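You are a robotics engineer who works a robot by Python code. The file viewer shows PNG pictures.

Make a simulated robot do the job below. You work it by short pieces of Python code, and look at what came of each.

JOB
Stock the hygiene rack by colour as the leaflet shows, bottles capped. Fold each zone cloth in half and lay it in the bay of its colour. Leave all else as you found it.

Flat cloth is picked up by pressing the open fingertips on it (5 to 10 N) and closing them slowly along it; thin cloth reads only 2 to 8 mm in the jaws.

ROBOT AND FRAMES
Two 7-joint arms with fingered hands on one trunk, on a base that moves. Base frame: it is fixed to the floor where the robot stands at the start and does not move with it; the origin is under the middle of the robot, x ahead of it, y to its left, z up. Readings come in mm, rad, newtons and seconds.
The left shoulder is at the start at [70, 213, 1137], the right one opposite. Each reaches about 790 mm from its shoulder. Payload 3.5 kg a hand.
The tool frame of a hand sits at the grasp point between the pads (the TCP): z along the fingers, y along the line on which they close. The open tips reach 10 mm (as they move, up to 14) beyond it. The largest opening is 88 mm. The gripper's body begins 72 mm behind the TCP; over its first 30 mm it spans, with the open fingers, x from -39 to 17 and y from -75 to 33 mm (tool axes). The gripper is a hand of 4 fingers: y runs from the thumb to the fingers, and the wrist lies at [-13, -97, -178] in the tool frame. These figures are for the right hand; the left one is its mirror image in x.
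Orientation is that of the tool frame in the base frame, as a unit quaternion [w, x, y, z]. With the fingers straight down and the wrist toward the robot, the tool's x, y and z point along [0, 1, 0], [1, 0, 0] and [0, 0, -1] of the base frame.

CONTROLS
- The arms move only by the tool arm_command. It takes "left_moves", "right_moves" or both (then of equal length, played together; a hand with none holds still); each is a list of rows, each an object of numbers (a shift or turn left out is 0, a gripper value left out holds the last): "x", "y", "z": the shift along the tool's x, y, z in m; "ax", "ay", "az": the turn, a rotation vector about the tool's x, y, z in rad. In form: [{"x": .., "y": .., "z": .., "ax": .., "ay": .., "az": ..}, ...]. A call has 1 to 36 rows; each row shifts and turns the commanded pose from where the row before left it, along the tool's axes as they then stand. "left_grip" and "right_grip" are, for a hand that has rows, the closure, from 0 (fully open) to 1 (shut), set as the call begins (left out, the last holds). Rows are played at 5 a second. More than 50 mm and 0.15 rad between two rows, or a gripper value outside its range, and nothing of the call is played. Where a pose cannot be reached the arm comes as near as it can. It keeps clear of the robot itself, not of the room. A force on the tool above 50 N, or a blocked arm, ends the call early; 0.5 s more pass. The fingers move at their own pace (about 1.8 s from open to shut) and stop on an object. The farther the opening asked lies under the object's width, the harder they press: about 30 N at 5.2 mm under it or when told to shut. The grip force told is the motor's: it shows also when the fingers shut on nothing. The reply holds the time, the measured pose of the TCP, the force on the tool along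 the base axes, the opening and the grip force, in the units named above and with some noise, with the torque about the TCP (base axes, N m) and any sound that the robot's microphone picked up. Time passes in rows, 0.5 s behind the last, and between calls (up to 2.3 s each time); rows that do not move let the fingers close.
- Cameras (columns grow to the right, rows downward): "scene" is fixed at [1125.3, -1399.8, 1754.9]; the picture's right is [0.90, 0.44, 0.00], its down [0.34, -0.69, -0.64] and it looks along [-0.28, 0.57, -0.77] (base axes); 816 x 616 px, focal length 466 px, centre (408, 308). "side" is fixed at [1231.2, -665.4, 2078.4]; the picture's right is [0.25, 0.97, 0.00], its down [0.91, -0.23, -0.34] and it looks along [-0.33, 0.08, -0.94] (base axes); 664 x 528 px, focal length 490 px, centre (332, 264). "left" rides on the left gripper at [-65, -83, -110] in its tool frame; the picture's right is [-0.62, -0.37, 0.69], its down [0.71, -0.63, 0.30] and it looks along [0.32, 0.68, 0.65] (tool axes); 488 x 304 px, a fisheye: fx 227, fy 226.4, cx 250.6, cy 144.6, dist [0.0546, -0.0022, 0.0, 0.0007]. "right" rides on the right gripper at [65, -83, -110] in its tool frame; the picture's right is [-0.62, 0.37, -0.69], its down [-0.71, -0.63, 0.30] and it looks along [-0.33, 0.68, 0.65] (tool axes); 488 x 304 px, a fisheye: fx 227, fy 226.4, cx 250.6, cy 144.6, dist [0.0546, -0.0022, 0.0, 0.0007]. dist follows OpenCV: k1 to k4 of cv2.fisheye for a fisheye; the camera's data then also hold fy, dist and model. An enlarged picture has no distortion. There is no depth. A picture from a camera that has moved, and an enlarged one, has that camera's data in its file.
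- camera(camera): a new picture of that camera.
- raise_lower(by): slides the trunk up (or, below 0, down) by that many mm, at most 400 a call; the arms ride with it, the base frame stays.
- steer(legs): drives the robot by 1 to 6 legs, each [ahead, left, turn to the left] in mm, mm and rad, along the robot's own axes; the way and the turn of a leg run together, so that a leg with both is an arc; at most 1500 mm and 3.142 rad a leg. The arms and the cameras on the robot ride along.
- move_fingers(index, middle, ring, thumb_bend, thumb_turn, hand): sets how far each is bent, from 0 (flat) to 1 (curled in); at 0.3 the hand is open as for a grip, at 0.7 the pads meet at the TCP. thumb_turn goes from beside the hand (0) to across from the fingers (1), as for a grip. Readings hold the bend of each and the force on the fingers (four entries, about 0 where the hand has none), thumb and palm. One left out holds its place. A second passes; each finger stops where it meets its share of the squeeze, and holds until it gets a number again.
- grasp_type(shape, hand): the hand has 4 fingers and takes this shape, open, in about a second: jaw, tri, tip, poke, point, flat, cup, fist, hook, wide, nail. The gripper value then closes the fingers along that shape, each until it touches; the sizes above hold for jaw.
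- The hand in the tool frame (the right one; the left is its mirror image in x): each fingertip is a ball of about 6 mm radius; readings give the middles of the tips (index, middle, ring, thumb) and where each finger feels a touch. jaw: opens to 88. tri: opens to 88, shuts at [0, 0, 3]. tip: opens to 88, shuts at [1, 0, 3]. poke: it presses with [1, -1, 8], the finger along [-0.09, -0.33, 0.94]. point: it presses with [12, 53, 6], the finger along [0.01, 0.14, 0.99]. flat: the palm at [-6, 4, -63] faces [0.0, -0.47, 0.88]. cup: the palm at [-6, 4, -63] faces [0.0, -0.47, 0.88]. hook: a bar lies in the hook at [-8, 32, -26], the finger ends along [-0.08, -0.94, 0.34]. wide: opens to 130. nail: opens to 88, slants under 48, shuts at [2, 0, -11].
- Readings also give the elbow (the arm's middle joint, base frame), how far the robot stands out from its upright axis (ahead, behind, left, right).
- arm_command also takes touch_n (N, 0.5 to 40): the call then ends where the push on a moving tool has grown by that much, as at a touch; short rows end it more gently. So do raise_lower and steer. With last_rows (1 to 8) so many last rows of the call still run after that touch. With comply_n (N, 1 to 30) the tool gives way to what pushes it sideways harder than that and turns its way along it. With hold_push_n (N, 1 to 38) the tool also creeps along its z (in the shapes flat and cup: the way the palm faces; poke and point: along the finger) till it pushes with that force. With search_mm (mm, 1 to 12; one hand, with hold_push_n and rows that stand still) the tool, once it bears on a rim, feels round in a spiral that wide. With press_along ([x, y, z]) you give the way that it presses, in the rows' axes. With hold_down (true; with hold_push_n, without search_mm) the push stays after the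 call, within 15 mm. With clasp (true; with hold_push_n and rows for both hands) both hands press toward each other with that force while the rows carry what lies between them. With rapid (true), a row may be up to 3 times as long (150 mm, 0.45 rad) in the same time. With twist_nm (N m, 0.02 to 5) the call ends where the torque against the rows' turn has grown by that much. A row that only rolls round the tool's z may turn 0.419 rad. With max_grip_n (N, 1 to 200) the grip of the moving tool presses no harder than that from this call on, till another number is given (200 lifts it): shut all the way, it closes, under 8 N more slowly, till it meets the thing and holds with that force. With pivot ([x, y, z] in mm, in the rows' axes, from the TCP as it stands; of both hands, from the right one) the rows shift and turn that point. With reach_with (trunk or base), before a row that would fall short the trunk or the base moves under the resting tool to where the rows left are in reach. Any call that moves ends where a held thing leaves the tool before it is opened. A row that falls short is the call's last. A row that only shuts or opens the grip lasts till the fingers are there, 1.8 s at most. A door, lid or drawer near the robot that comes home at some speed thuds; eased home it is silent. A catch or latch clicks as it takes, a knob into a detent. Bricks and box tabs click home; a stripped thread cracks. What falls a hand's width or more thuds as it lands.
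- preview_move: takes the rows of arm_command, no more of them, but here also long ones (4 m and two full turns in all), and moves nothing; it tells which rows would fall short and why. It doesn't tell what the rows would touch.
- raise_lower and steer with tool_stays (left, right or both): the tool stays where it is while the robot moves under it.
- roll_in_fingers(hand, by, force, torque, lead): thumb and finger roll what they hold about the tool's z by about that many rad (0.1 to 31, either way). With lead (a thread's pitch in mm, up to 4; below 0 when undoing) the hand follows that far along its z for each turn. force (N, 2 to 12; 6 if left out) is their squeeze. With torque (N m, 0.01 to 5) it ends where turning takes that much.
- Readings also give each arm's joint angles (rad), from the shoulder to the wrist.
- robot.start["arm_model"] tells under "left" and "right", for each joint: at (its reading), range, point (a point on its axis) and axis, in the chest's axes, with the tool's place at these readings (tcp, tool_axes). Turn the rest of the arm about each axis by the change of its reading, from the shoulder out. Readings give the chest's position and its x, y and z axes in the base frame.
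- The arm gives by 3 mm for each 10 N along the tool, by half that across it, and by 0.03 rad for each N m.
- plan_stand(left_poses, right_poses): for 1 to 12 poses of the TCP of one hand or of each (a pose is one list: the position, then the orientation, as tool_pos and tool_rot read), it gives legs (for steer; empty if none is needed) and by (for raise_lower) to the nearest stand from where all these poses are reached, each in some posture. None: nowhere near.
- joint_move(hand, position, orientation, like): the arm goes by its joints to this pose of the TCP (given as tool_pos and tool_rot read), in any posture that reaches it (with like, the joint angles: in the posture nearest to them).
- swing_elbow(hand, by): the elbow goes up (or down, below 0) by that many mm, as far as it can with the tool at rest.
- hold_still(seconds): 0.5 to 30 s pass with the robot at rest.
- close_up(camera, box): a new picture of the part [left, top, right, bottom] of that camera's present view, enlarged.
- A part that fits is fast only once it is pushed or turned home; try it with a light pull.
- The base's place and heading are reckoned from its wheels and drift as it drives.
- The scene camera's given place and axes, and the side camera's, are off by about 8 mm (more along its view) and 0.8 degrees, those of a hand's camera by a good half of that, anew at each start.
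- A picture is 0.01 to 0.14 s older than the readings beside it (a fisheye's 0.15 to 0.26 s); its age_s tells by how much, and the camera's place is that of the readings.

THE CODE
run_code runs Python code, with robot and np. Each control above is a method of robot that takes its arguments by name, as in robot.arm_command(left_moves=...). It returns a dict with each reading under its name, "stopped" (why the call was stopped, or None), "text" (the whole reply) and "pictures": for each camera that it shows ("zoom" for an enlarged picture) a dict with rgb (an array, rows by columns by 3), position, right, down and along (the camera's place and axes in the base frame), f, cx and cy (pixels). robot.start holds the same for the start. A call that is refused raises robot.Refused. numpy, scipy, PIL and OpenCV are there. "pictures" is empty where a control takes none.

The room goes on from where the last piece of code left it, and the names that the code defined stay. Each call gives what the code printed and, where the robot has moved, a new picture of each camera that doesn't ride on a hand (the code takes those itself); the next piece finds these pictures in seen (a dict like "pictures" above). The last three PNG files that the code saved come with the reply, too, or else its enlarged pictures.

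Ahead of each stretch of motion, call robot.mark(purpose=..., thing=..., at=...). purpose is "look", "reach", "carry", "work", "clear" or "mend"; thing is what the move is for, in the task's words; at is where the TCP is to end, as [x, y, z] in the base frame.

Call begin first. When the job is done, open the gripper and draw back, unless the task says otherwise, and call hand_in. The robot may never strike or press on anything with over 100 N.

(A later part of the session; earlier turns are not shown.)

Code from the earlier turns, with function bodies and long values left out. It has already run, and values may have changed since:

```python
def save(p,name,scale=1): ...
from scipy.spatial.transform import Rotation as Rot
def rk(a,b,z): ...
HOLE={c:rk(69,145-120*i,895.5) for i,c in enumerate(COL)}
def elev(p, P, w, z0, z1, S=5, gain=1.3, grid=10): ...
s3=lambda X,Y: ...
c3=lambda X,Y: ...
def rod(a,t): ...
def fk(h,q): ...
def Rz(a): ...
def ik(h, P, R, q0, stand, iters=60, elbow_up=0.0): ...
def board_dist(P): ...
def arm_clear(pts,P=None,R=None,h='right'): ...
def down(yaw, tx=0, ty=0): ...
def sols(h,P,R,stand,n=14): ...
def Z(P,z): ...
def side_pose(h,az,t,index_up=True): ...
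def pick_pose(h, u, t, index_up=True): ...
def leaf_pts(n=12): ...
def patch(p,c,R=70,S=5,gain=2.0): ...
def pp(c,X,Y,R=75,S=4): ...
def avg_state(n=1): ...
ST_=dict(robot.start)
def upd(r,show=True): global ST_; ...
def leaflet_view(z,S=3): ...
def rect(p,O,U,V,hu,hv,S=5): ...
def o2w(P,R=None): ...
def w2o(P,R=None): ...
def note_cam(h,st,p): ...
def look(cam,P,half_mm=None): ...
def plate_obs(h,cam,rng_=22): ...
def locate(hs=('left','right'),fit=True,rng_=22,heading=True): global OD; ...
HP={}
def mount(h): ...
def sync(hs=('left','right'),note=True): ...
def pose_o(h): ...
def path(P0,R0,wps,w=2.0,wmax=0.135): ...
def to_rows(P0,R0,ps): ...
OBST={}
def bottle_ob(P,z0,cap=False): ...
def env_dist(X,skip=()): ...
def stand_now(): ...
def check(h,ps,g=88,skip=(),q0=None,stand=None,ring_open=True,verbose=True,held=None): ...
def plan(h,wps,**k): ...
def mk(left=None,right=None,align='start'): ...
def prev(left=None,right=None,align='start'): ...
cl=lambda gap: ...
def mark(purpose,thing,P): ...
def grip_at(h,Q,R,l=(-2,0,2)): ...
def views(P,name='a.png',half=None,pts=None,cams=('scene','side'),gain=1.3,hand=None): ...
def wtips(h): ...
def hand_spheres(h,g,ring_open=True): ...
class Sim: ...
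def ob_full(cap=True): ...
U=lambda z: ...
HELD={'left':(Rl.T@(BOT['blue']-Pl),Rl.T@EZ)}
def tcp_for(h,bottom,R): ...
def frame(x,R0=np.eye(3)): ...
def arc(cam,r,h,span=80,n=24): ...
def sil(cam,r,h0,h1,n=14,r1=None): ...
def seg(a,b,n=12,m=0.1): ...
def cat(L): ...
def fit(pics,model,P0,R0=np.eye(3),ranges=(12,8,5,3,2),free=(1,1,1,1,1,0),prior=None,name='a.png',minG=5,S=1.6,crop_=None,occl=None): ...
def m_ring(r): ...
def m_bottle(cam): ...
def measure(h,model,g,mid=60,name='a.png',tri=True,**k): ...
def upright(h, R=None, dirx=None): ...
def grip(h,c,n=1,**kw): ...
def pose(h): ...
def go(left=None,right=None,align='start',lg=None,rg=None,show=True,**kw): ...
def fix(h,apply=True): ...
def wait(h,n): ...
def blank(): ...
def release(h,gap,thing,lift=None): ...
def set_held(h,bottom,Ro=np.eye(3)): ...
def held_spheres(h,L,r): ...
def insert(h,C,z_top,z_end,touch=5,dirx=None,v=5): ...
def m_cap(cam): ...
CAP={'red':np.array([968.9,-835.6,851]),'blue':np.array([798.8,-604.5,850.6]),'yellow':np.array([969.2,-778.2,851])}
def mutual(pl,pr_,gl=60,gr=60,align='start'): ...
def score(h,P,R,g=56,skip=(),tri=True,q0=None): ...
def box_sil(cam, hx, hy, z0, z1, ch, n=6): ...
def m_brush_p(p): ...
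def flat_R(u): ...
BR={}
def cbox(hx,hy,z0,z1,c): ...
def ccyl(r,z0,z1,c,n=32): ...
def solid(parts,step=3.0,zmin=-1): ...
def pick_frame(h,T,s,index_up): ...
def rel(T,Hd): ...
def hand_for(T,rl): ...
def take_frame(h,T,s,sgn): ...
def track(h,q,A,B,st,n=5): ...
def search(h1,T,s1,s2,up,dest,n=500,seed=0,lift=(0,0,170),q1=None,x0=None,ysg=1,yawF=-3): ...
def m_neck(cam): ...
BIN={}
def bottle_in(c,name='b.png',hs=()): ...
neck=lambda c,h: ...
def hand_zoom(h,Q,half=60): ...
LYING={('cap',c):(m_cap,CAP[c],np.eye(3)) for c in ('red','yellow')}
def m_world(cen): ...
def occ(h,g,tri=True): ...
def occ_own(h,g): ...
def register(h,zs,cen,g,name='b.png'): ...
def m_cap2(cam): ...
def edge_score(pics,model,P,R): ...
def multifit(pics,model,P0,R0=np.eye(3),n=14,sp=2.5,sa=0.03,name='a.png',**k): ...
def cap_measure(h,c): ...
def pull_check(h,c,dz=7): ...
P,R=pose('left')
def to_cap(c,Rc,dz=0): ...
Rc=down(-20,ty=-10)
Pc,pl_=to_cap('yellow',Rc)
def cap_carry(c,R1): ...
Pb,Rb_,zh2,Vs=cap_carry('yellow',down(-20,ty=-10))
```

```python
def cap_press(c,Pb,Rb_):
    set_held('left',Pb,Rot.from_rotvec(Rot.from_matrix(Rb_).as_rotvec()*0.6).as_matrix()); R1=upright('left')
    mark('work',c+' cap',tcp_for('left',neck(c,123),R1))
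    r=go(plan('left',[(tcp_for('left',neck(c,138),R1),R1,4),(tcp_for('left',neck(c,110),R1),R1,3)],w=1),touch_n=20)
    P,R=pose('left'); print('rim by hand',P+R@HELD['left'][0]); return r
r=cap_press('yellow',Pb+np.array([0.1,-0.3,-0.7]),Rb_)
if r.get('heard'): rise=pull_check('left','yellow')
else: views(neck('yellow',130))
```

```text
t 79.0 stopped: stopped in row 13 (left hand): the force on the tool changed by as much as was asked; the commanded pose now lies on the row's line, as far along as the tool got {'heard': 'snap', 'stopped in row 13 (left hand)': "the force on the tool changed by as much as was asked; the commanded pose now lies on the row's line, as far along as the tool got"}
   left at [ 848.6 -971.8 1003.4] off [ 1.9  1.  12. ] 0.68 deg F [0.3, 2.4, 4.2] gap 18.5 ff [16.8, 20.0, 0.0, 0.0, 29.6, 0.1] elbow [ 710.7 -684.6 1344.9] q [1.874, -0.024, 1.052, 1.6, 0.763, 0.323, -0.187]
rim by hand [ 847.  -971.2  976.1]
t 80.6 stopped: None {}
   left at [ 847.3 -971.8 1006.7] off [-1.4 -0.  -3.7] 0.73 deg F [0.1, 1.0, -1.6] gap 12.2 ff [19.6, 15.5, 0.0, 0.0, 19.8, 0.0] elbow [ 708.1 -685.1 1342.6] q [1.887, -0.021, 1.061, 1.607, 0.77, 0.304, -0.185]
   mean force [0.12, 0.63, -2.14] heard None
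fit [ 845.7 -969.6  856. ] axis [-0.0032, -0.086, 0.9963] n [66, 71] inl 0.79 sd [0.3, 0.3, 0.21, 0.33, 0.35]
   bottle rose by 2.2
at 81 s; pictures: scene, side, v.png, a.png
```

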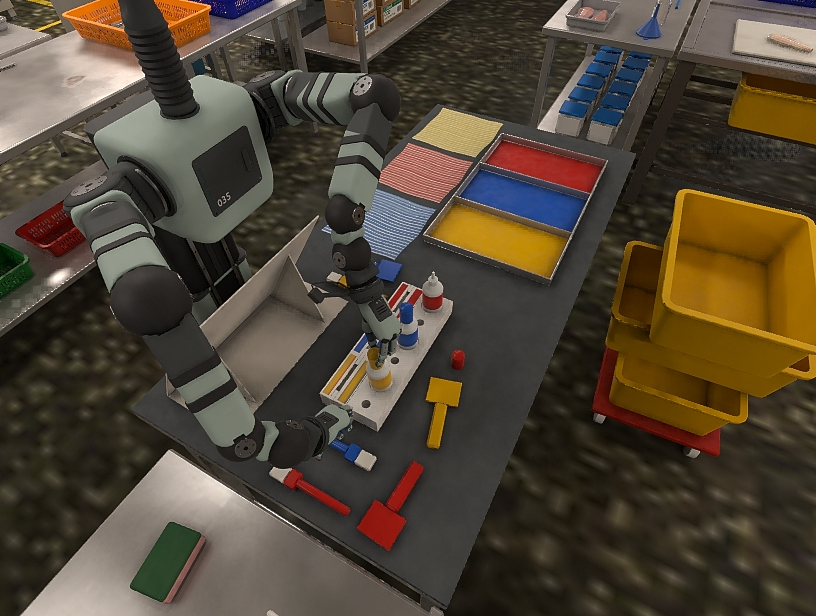

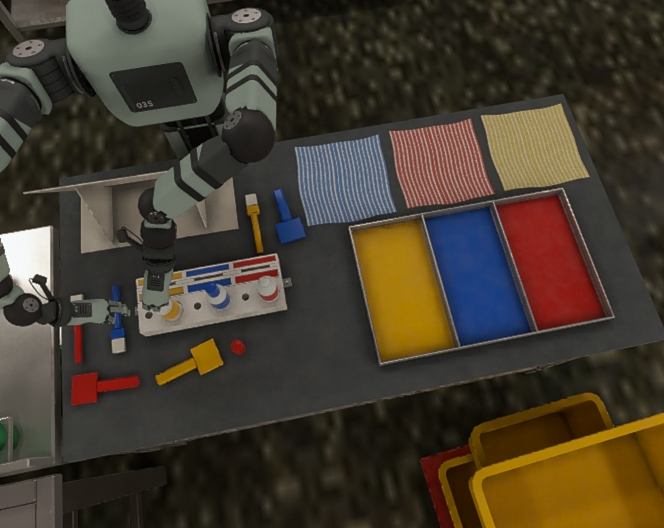

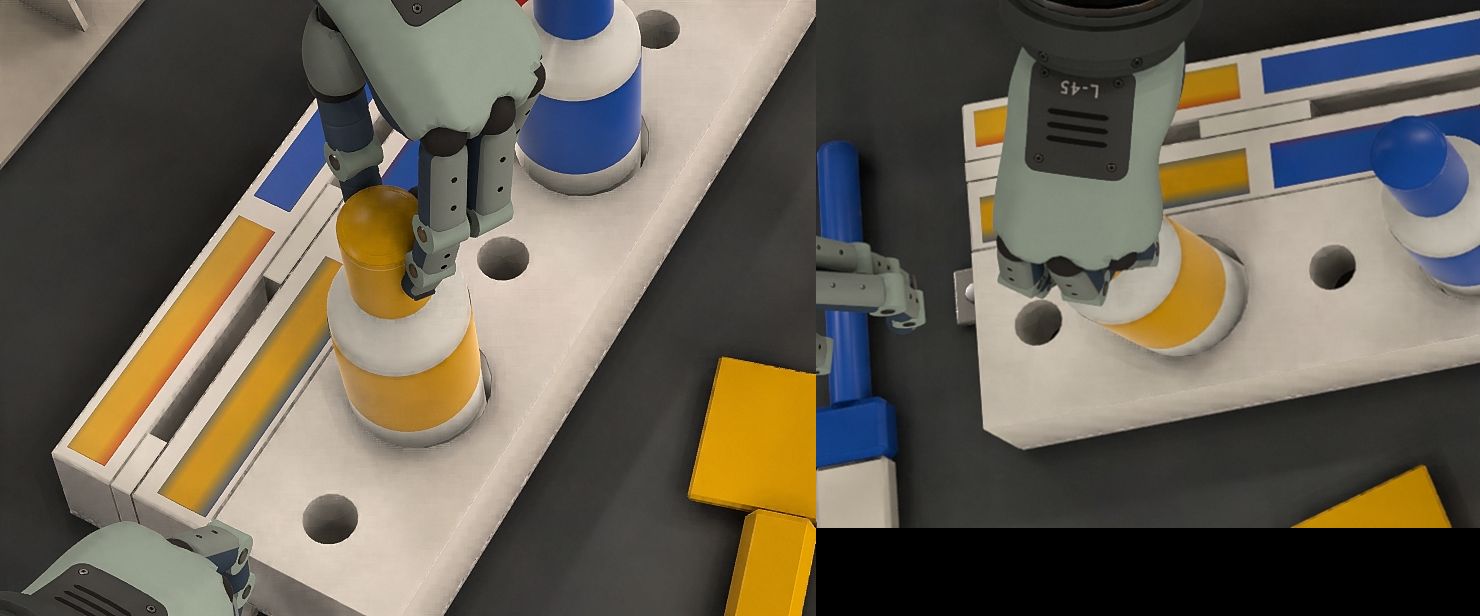

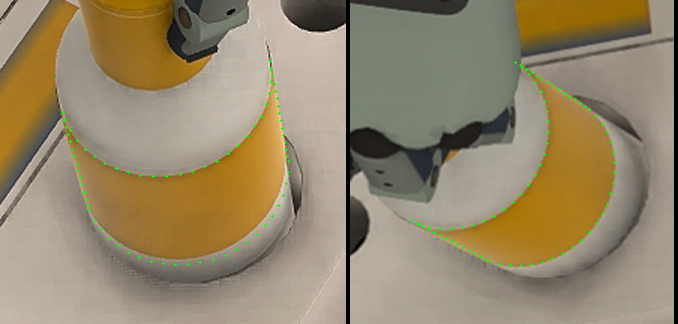

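```python
P,R=pose('left'); mark('clear','yellow cap',P-U(3))
go([(P-U(3),R)]*3,lg=cl(54))
OBST['bottle yellow']=bottle_ob(HOLE['yellow'],855,True)
fix('left')
m_body=lambda cam:cat([sil(cam,24,50,98,14),arc(cam,24.1,53.5),arc(cam,24.1,99.2)])
V=views(Z(HOLE['yellow'],945),name='v.png')
Pn,Rn=fit(list(V.values()),m_body,Z(HOLE['yellow'],854),occl=occ('left',44),prior=[1.5,1.5,3,3,3,1],ranges=(14,8,5,3,2),S=1.5)
out=[]
for yaw in range(-70,41,10):
    for ty in (-20,-15,-10,-5,0,5,10):
        R=down(yaw,ty=ty); P=grip_at('left',Z(CAP['red'],877),R,(-1,0,3))
        s=score('left',P,R,52,('table','cap red'))
        if s[2]<0.5 and s[3]>25 and s[0]>10: out.append((round(s[0]),s[1],yaw,ty,round(s[3]),round(float(s[4][3]),2)))
print(sorted(out,reverse=True))
```

```text
t 82.2 stopped: None {}
   left at [ 847.1 -972.2 1004. ] off [-0.4 -1.2  0.8] 0.08 deg F [0.7, 0.9, 0.2] gap 30.3 ff [6.3, 8.7, 0.0, 0.0, 0.0, 0.0] elbow [ 713.4 -681.  1345.2] q [1.881, -0.023, 1.058, 1.604, 0.764, 0.305, -0.187]
left plate [('side', 0.96), ('scene', 0.94)] seen-expected [-0.7 -1.3  0.7] total bias [-0.1 -1.6  2.1]
fit [ 844.3 -969.7  855.1] axis [-0.0009, 0.0015, 1.0] n [75, 67] inl 0.85 sd [0.39, 0.27, 0.2, 0.33, 0.52]
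[(33, 'bottle red', -50, -20, 106, 0.49), (30, 'bottle blue', -50, -15, 122, 0.68), (28, 'bottle red', -60, -15, 72, 0.2), (27, 'bottle blue', 30, 10, 33, 0.13), (26, 'bottle red', -60, -5, 127, 0.77), (26, 'bottle red', -60, -10, 114, 0.6), (26, 'bottle blue', 40, 5, 33, 0.14), (26, 'bottle blue', -40, -20, 132, 0.78), (20, 'bottle blue', -50, -10, 132, 0.81), (20, 'bottle blue', -60, 0, 135, 0.9), (18, 'bottle blue', 40, 0, 36, 0.08), (18, 'bottle blue', 30, 5, 35, 0.09), (17, 'bottle red', -70, -5, 108, 0.55), (16, 'bottle blue', 20, 10, 33, 0.13), (15, 'bottle red', -70, 0, 125, 0.75), (14, 'bottle blue', -40, -15, 138, 0.88), (13, 'bottle red', -70, 5, 134, 0.88), (13, 'bottle blue', -60, 5, 141, 0.99), (11, 'bottle blue', 10, -15, 138, 1.18), (11, 'bottle blue', 0, -5, 130, 1.11), (11, 'bottle blue', -30, -20, 144, 0.95), (10, 'bottle red', -70, 10, 141, 0.99)]
at 83 s; pictures: scene, side, v.png, a.png
```

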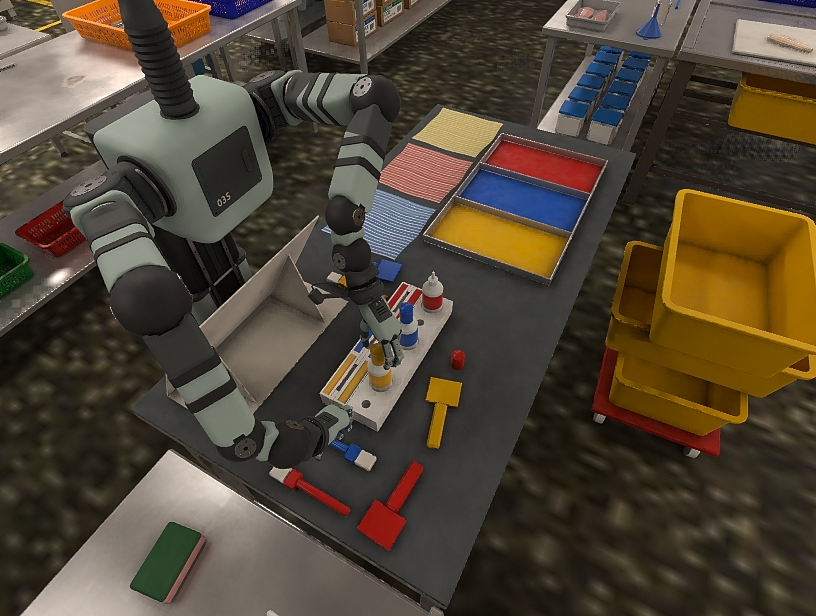

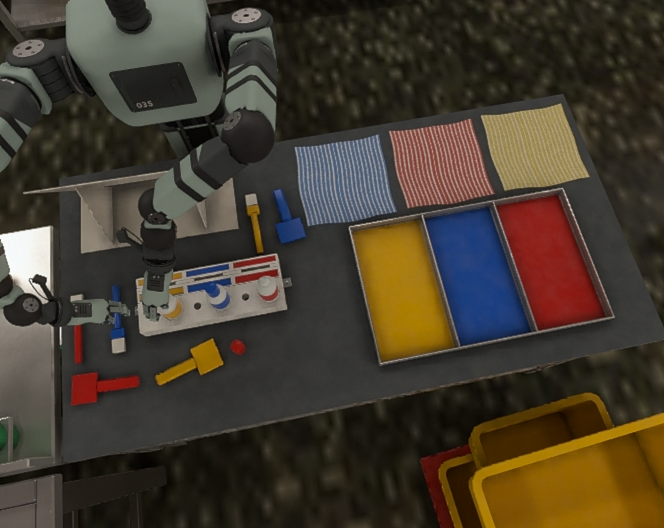

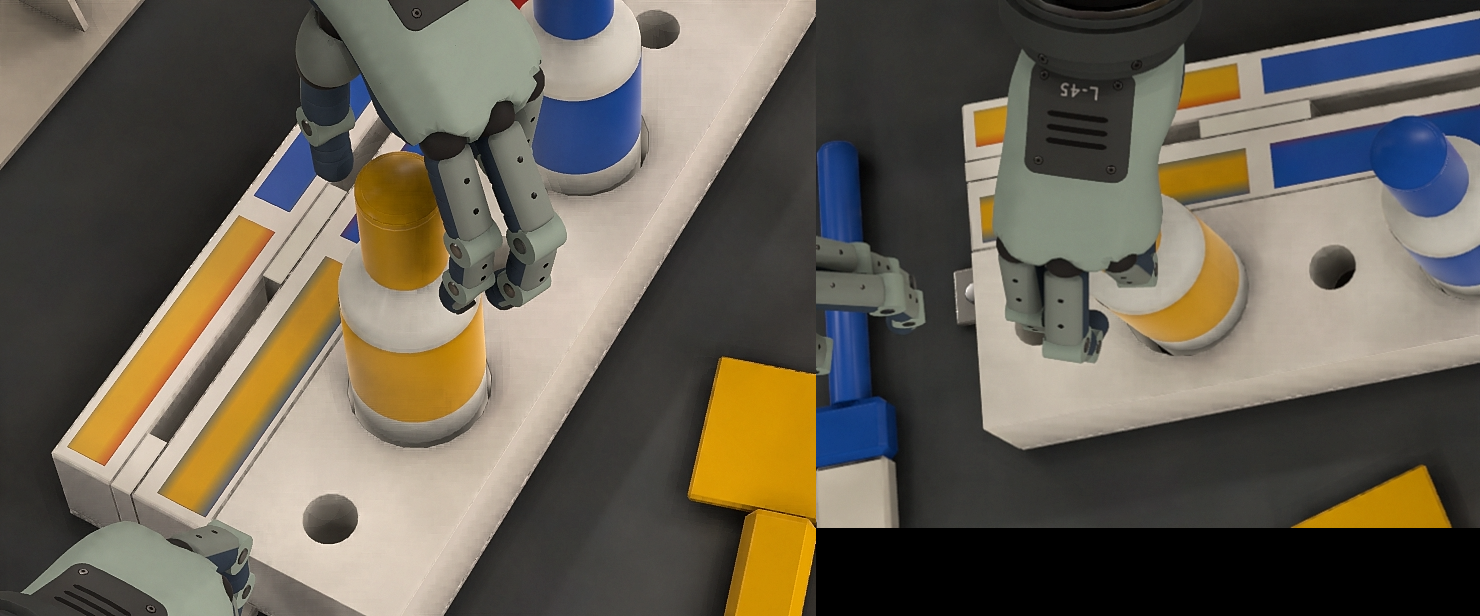

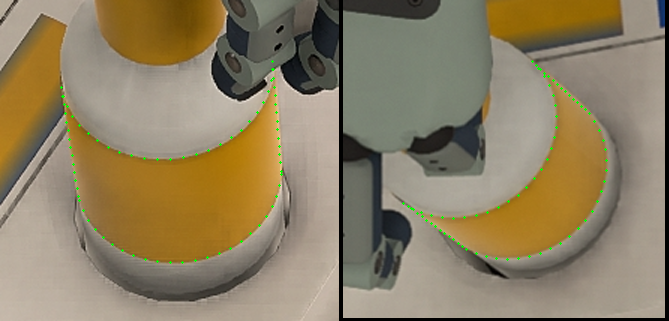

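```python
Rc=down(-60,ty=-3)
Pl,Rl=pose('left'); Pc=grip_at('left',Z(CAP['red'],877),Rc,(-1.0,0,3))
pl_=plan('left',[(Z(Pl,1058),Rl,30),(Z(Pc,1050),Rc),(Pc+U(45),Rc,38),(Pc,Rc,18)])
q,e,am,w=check('left',pl_,g=54,ring_open=False); r=prev(pl_)
assert r['text'].startswith('every row') and w['bottle blue'][0]>12 and w['bottle red'][0]>12
mark('reach','red cap',Pc); go(pl_); print(ST_['left_fingertips'])
fix('left'); print(pose('left')[0]-Pc)
views(Z(CAP['red'],950)-[40,0,0],half=150,pts=wtips('left')); save(HP['left'],'b.png',2)
```

```text
left 15 rows; ik err 0.1 arm-stand 131 lim 0.37 {'table': (21, 14), 'cap red': (11, 14), 'bottle blue': (24, 12), 'bottle red': (27, 14), 'bottle yellow': (9, 0)} q end [1.48, 0.14, 0.79, 0.82, 0.16, -0.45, -1.35]
preview: every row is in reach
left 
t 86.9 stopped: None {}
   left at [ 967.9 -836.4  880. ] off [-0.7 -1.  -0.1] 0.08 deg F [-0.2, 0.1, 0.4] gap 53.8 ff [0.0, 0.1, 0.0, 0.0, 0.0, 0.1] elbow [ 718.1 -628.  1228.9] q [1.504, 0.148, 0.75, 0.862, 0.122, -0.429, -1.311]
[[-7.0, 32.9, 3.0], [7.3, 32.8, 3.2], [21.0, -5.4, -47.2], [0.3, -34.3, 1.7]]
left plate [('side', 0.95), ('scene', 0.94)] seen-expected [-1.2  0.3 -0.8] total bias [-1.3 -1.3  1.2]
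[-1.4 -0.1 -0.9]
at 87 s; pictures: scene, side, a.png, b.png
```

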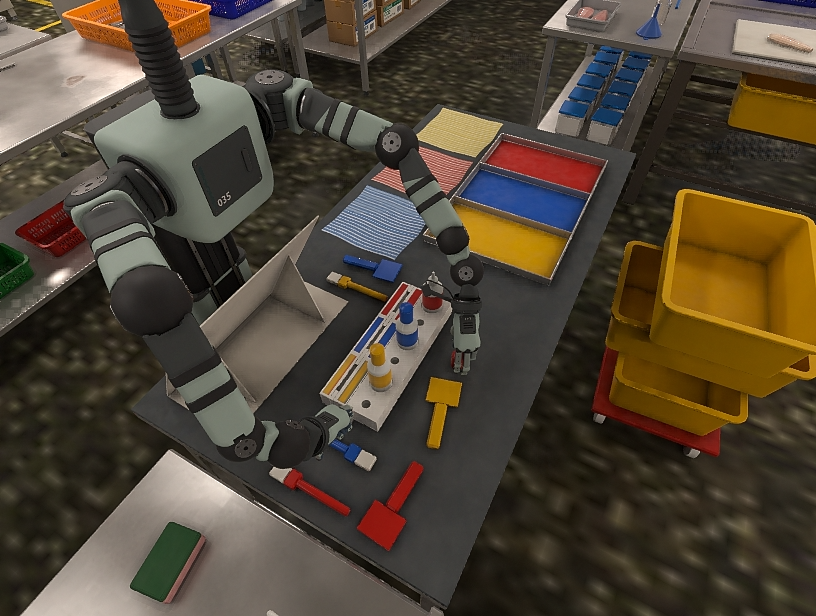

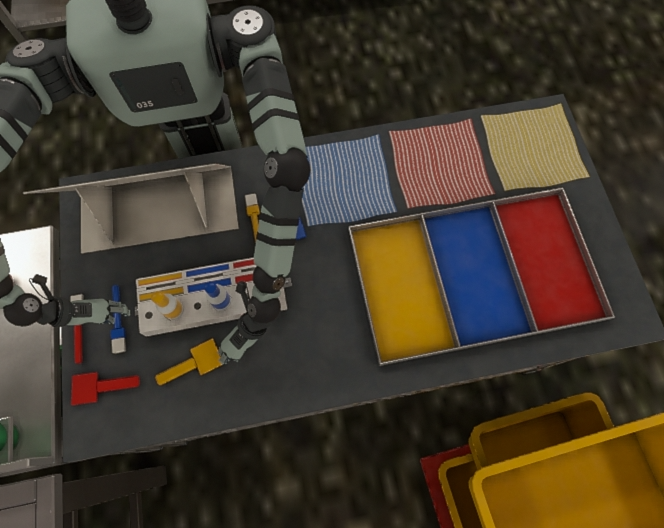

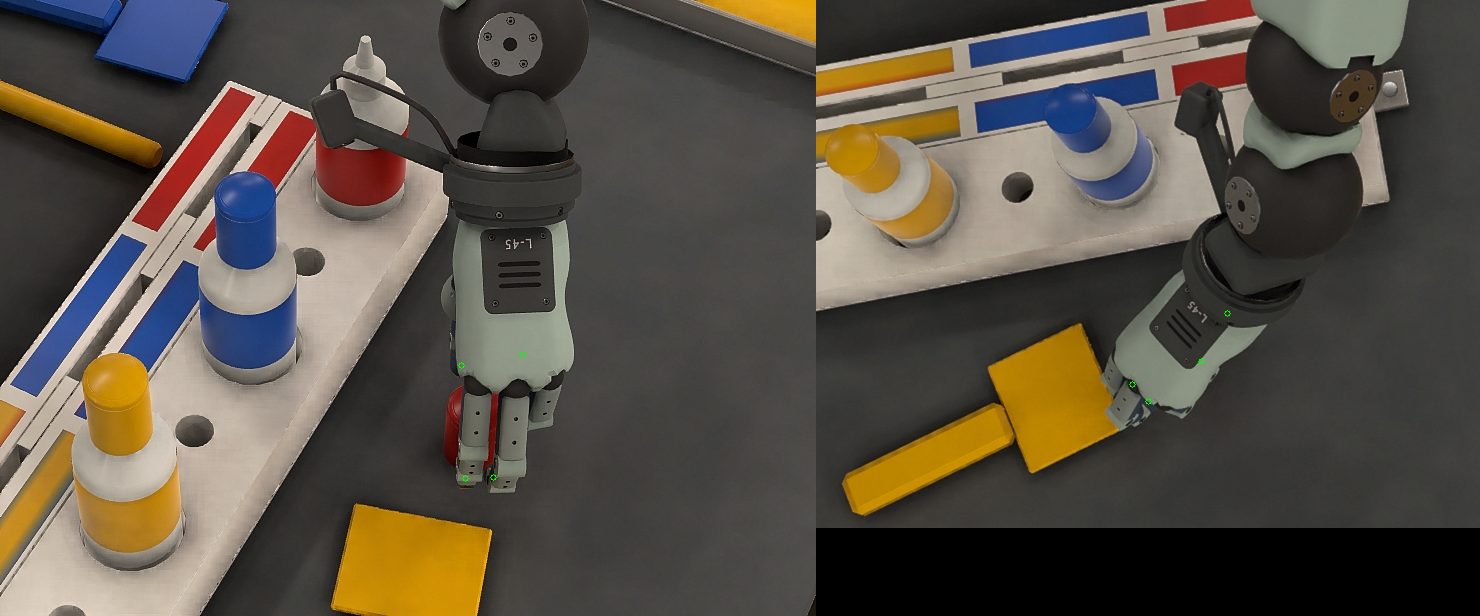

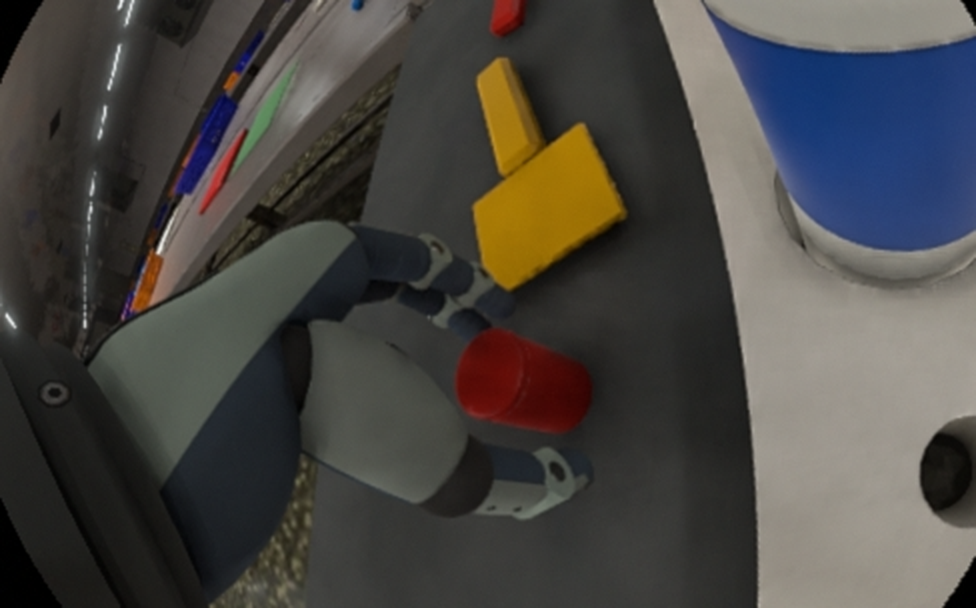

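```python
grip('left',1,max_grip_n=25)
assert 12<ST_['left_finger_gap']<28
BIN.pop('yellow'); BIN['yellow']=(Pn,Rn)
Pb,Rb_,zh2,Vs=cap_carry('red',down(-30,ty=-3))
```

```text
t 89.0 stopped: None {}
   left at [ 966.6 -836.3  879.1] off [-0.5 -0.6 -0.1] 0.06 deg F [0.1, -0.6, 0.4] gap 17.6 ff [7.2, 9.0, 0.0, 0.1, 16.3, 0.0] elbow [ 718.1 -628.  1228.9] q [1.503, 0.148, 0.75, 0.862, 0.122, -0.429, -1.311]
   tips [[-6.9, 12.6, 3.5], [7.5, 15.6, 2.8], [21.2, -6.4, -51.0], [-1.2, -18.5, 1.6]] touch [[-4.6, 9.8, 3.0], [6.1, 11.2, 3.3], None, [-0.4, -15.2, 2.0]]
left 14 rows; ik err 0.1 arm-stand 136 lim 0.50 {'table': (7, 0), 'bottle blue': (24, 1)} q end [2.12, 0.68, 0.74, 2.0, 0.48, 0.21, -0.82]
hand to hand (238, 1)
preview: every row is in reach
left 
t 92.3 stopped: None {}
   left at [ 857.5 -732.8 1025.4] off [-0.5  0.8  1.3] 0.35 deg F [0.0, 0.0, 0.8] gap 15.5 ff [8.6, 11.5, 0.1, 0.0, 17.0, 0.0] elbow [ 649.2 -468.7 1374.5] q [2.105, 0.71, 0.771, 2.007, 0.503, 0.211, -0.841]
fit [ 855.9 -730.6  974.3] axis [-0.0046, -0.0003, 1.0] n [415, 75] inl 0.87 sd [0.12, 0.08, 0.24, 0.12, 0.12, 0.07]
   camera moved [ 4.2  0.2 -0. ] deg [-0.02, 0.26, -0.5]
[(np.float64(45.7), [858.6, -726.9, 997.6]), (np.float64(41.2), [858.3, -726.7, 997.9]), (np.float64(41.2), [858.4, -726.8, 997.9]), (np.float64(41.1), [858.4, -726.8, 997.9])]
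fit [ 858.6 -726.9  997.5] axis [0.039, 0.0204, 0.999] n [56, 57] inl 0.82 sd [0.13, 0.07, 0.12, 0.36, 0.6]
expected [ 859.2 -731.   997.3] to axis [ 0.8 -4.4  0. ] in tool [ 7.1 -2.  27.6]
at 92 s; pictures: scene, side, v.png, a.png, b.png
```

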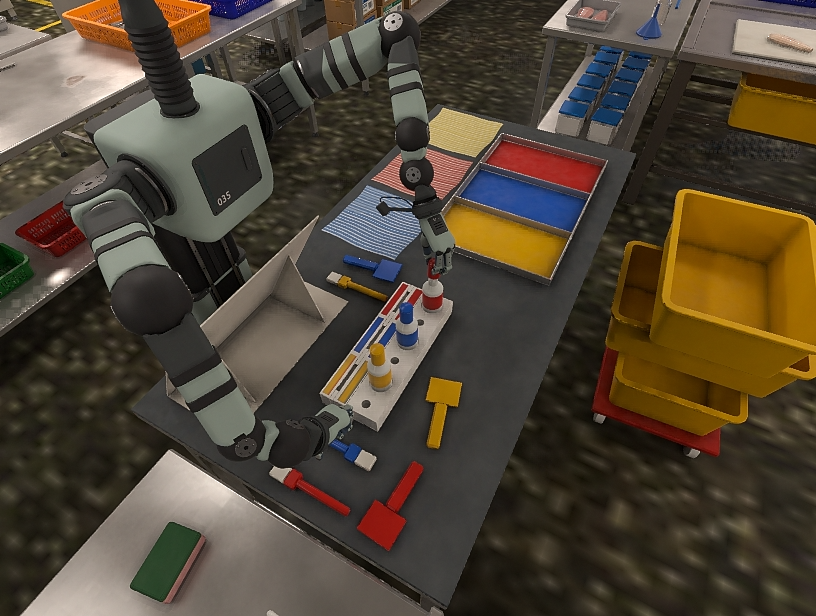

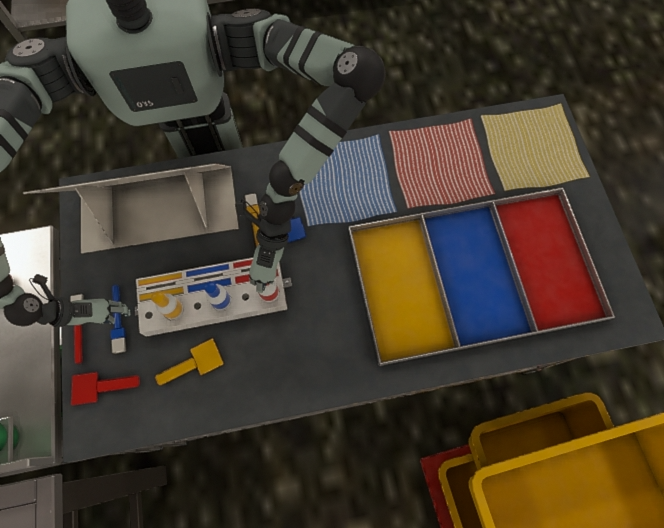

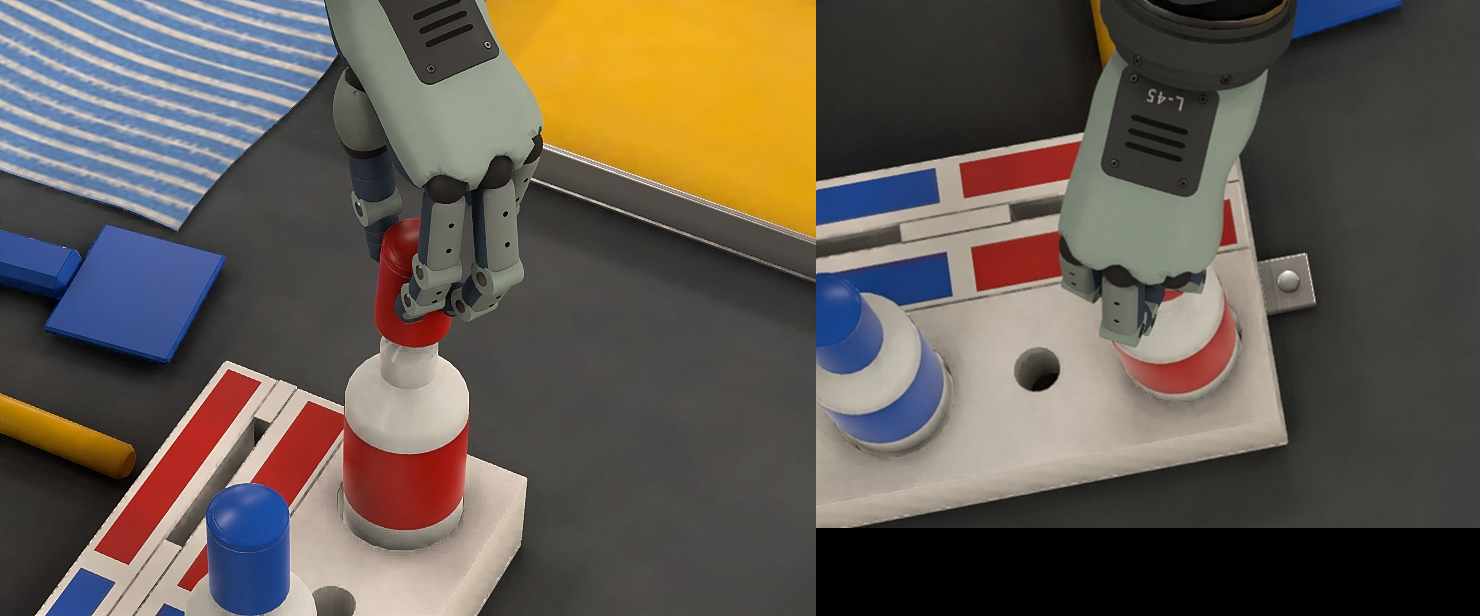

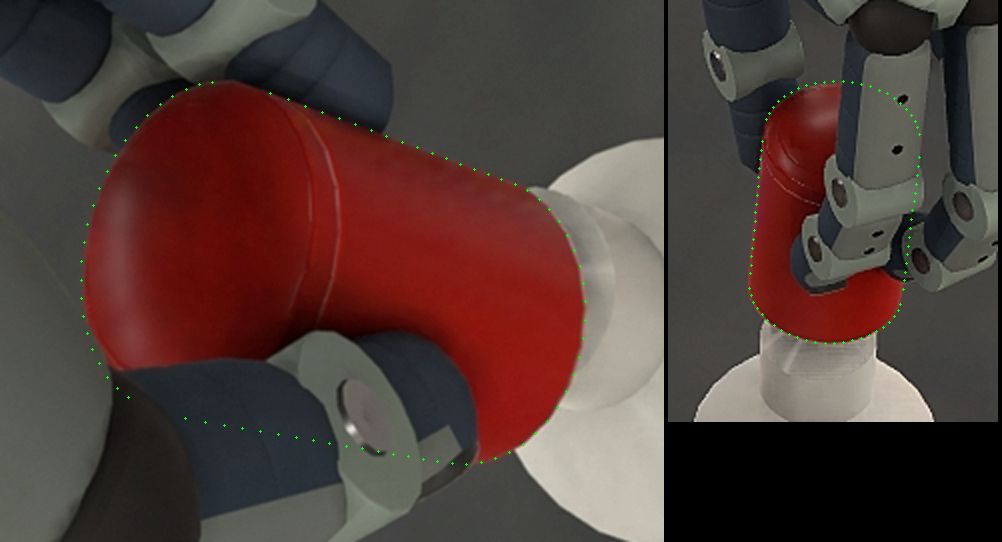

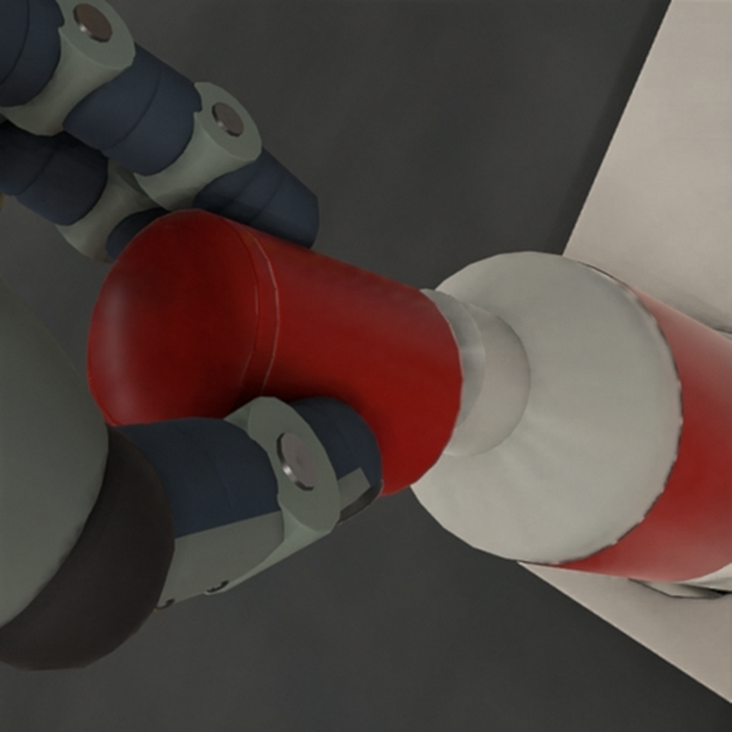

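```python
r=cap_press('red',Pb,Rot.from_rotvec(Rot.from_matrix(Rb_).as_rotvec()/0.6*0.9).as_matrix())
if r.get('heard'): rise=pull_check('left','red')
else: views(neck('red',130))
```

```text
t 95.8 stopped: stopped in row 13 (left hand): the force on the tool changed by as much as was asked; the commanded pose now lies on the row's line, as far along as the tool got {'heard': 'snap', 'stopped in row 13 (left hand)': "the force on the tool changed by as much as was asked; the commanded pose now lies on the row's line, as far along as the tool got"}
   left at [ 859.1 -739.  1003.9] off [ 1.8 -1.4 12.3] 0.61 deg F [-1.1, 0.9, 4.9] gap 15.9 ff [11.7, 14.6, 0.0, 0.0, 24.2, 0.1] elbow [ 664.4 -476.  1360.3] q [2.032, 0.684, 0.773, 2.005, 0.466, 0.323, -0.862]
rim by hand [ 861.3 -732.8  976.1]
t 97.1 stopped: None {}
   left at [ 859.1 -738.6 1009.7] off [ 0.   1.1 -3.2] 0.05 deg F [-0.5, -0.3, -2.0] gap 15.6 ff [8.9, 11.5, 0.1, 0.0, 22.6, 0.1] elbow [ 659.6 -474.7 1358.1] q [2.047, 0.689, 0.773, 2.016, 0.475, 0.318, -0.855]
   mean force [0.29, 0.22, -2.07] heard None
fit [ 859.2 -731.2  857.2] axis [0.0125, 0.0038, 0.9999] n [75, 60] inl 0.92 sd [0.24, 0.26, 0.2, 0.32, 0.3]
   bottle rose by 3.4
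at 97 s; pictures: scene, side, v.png, a.png
```

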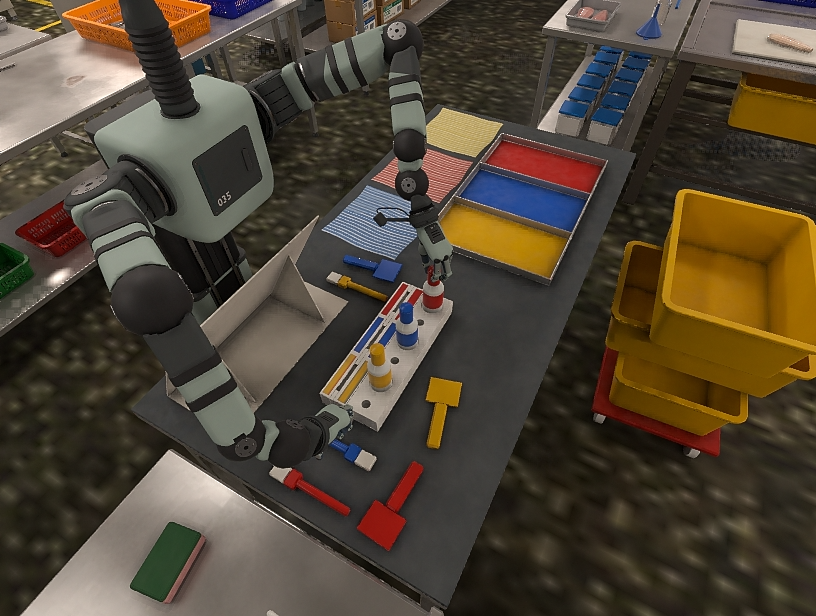

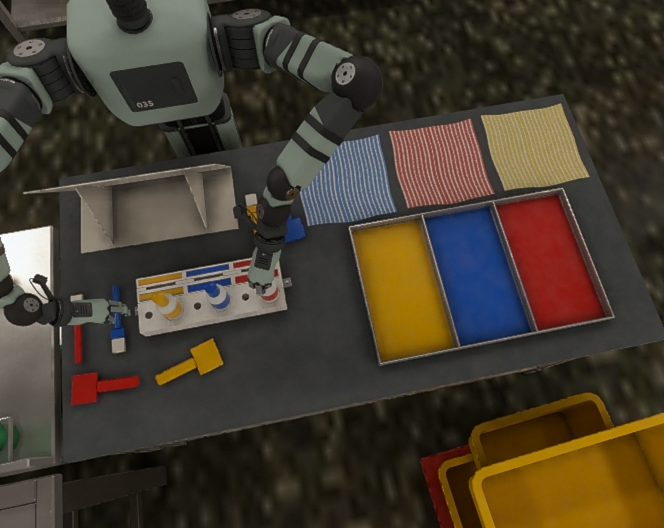

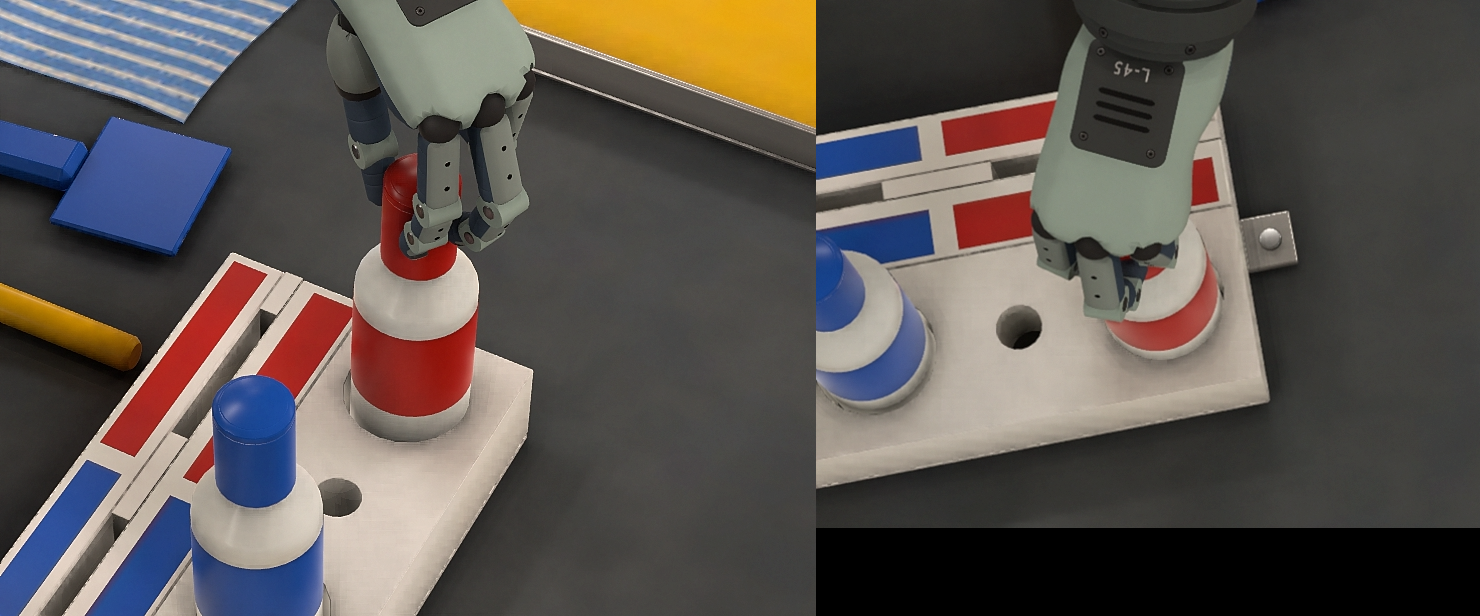

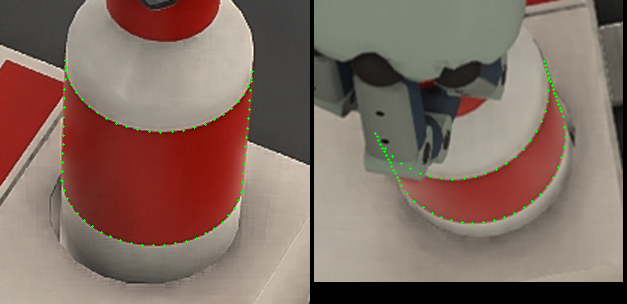

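```python
fix('right')
P,R=pose('left'); mark('clear','red cap',P-U(3))
Pp,Rp=pick_frame('right',BR['blue'],90,False); Pp[2]=862.3
go([(P-U(3.5),R)]*4,plan('right',[(Pp+U(14),Rp,12)]),lg=cl(54),rg=cl(40))
OBST['bottle red']=bottle_ob(HOLE['red'],855,True)
fix('right'); print(pose('right')[0]-Pp, ST_['right_fingertips'])
views(Pp,pts=wtips('right')); save(HP['right'],'b.png',2)
```

```text
right plate [('side', 0.96), ('scene', 0.87)] seen-expected [-0.1 -1.7 -0.1] total bias [-1.   1.7  1.6]
t 99.3 stopped: None {}
   left at [ 859.2 -738.6 1005.5] off [ 0.2  0.1 -2.1] 0.18 deg F [-0.1, -0.1, 0.1] gap 52.5 ff [0.0, 0.0, 0.1, 0.1, 0.0, 0.1] elbow [ 662.  -474.1 1359.2] q [2.037, 0.684, 0.771, 2.011, 0.468, 0.325, -0.857]
   right at [  821.1 -1120.4   876.4] off [0.4 0.5 0.3] 0.36 deg F [0.2, -0.7, -0.4] gap 40.1 ff [0.1, 0.0, 0.0, 0.1, 0.0, 0.0] elbow [  664.1 -1195.3  1282.2] q [1.731, 0.417, -0.042, 1.229, -0.723, -0.646, -1.593]
right plate [('side', 0.97), ('scene', 0.87)] seen-expected [-0.4  0.6 -0.5] total bias [-1.4  2.3  1.1]
[-0.2  0.8 13.6] [[6.6, 25.9, 3.8], [-6.8, 25.8, 3.8], [-20.8, -5.8, -45.8], [-0.5, -26.5, 2.6]]
at 99 s; pictures: scene, side, a.png, b.png
```

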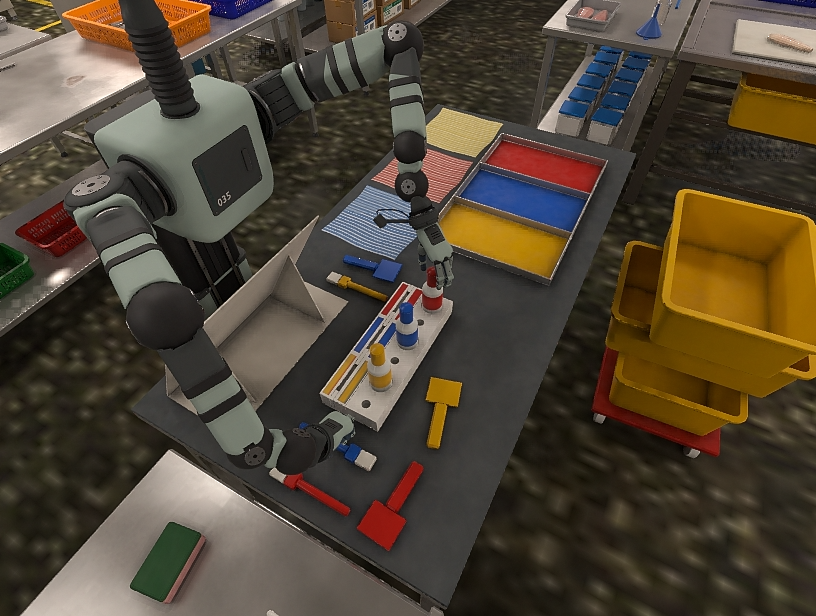

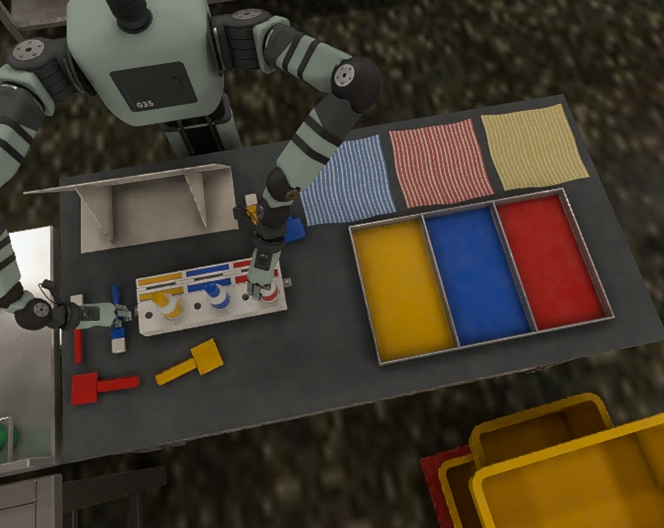

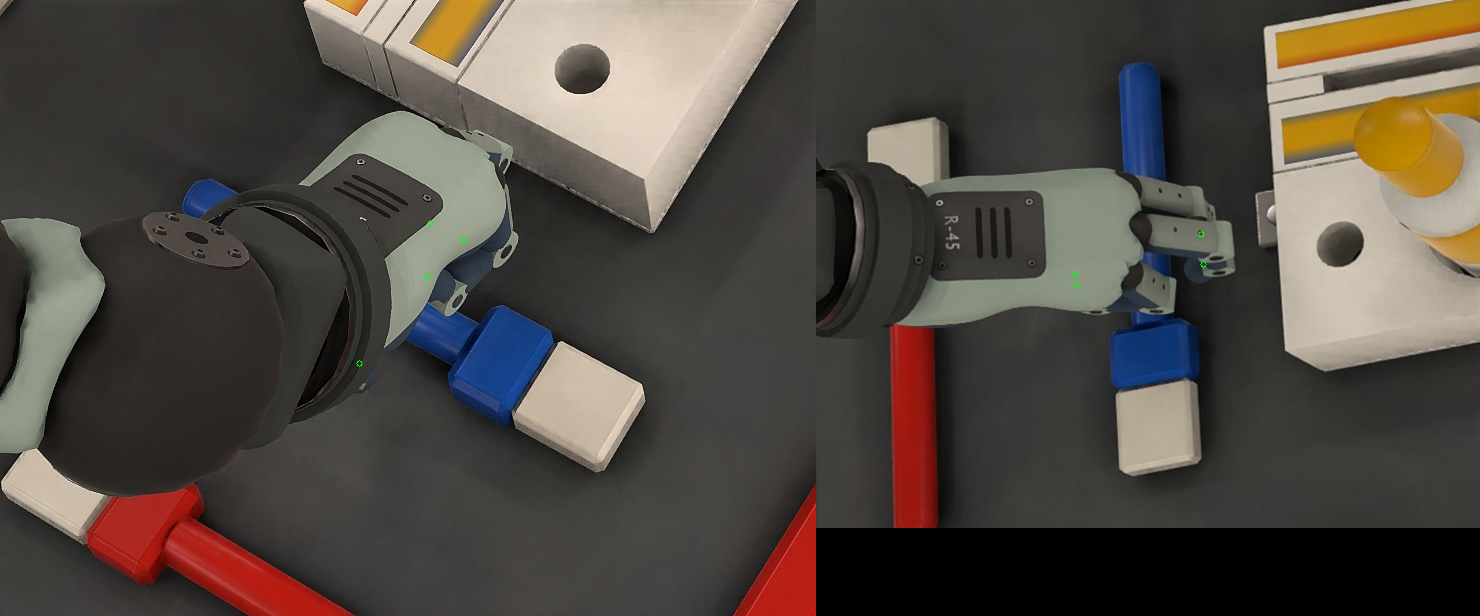

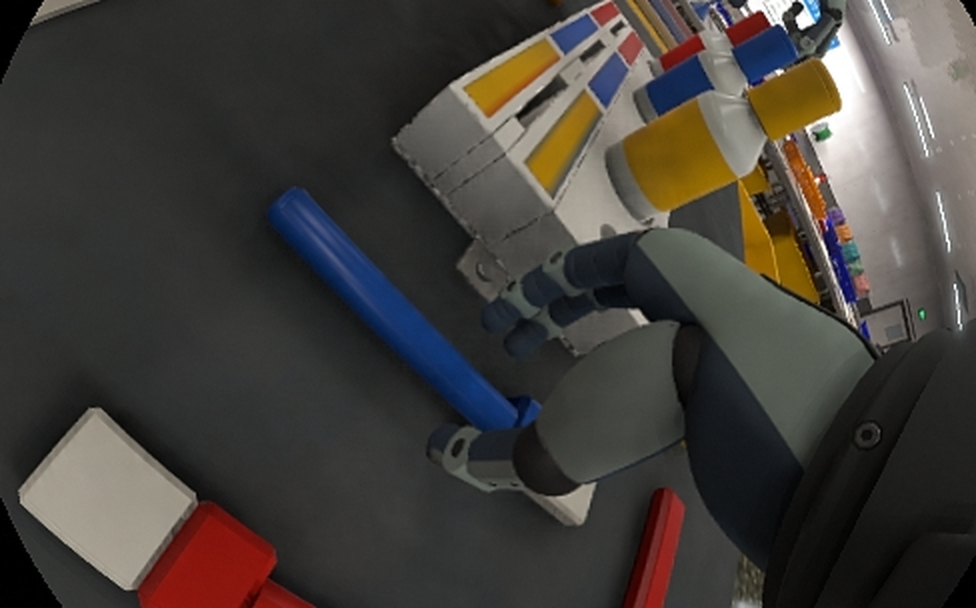

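```python
Pp[2]=862.6
mark('reach','blue brush',Pp)
go(right=plan('right',[(Pp,Rp,5)],w=1),touch_n=4)
Pl,Rl=pose('left')
go(plan('left',[(Z(Pl,1060),Rl,12)]),wait('right',1),rg=1,max_grip_n=18)
print(ST_.get('right_touch'),ST_['right_fingertips'])
set_held('right',*BR['blue']); LYING.pop(('brush','blue'))
views(Pp); save(HP['right'],'b.png',2)
```

```text
t 100.4 stopped: None {}
   right at [  820.7 -1120.3   862.5] off [-0.7  0.7 -0.4] 0.46 deg F [0.0, 0.3, -0.5] gap 40.1 ff [0.0, 0.0, 0.1, 0.0, 0.0, 0.1] elbow [  664.1 -1194.4  1270.8] q [1.681, 0.421, -0.023, 1.185, -0.724, -0.648, -1.593]
t 102.3 stopped: None {}
   left at [ 859.3 -738.9 1059.7] off [ 0.  -1.  -0.9] 0.09 deg F [0.3, 0.4, 0.7] gap 52.5 ff [0.0, 0.0, 0.0, 0.0, 0.1, 0.0] elbow [ 644.6 -472.2 1391.9] q [2.19, 0.696, 0.801, 2.046, 0.571, 0.215, -0.775]
   right at [  820.6 -1120.2   862.4] off [-0.2  0.4 -0.1] 0.23 deg F [0.6, -0.1, 0.0] gap 10.5 ff [8.5, 7.2, 0.1, 0.0, 15.7, 0.0] elbow [  664.1 -1194.4  1270.8] q [1.682, 0.421, -0.023, 1.185, -0.723, -0.648, -1.593]
[[7.2, 5.3, 3.8], [-8.0, 6.1, 1.9], None, [0.0, -9.6, 1.7]] [[7.4, 9.0, 4.0], [-8.1, 10.5, 2.7], [-21.2, -6.6, -49.0], [0.2, -14.3, 1.7]]
at 102 s; pictures: scene, side, a.png, b.png
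```

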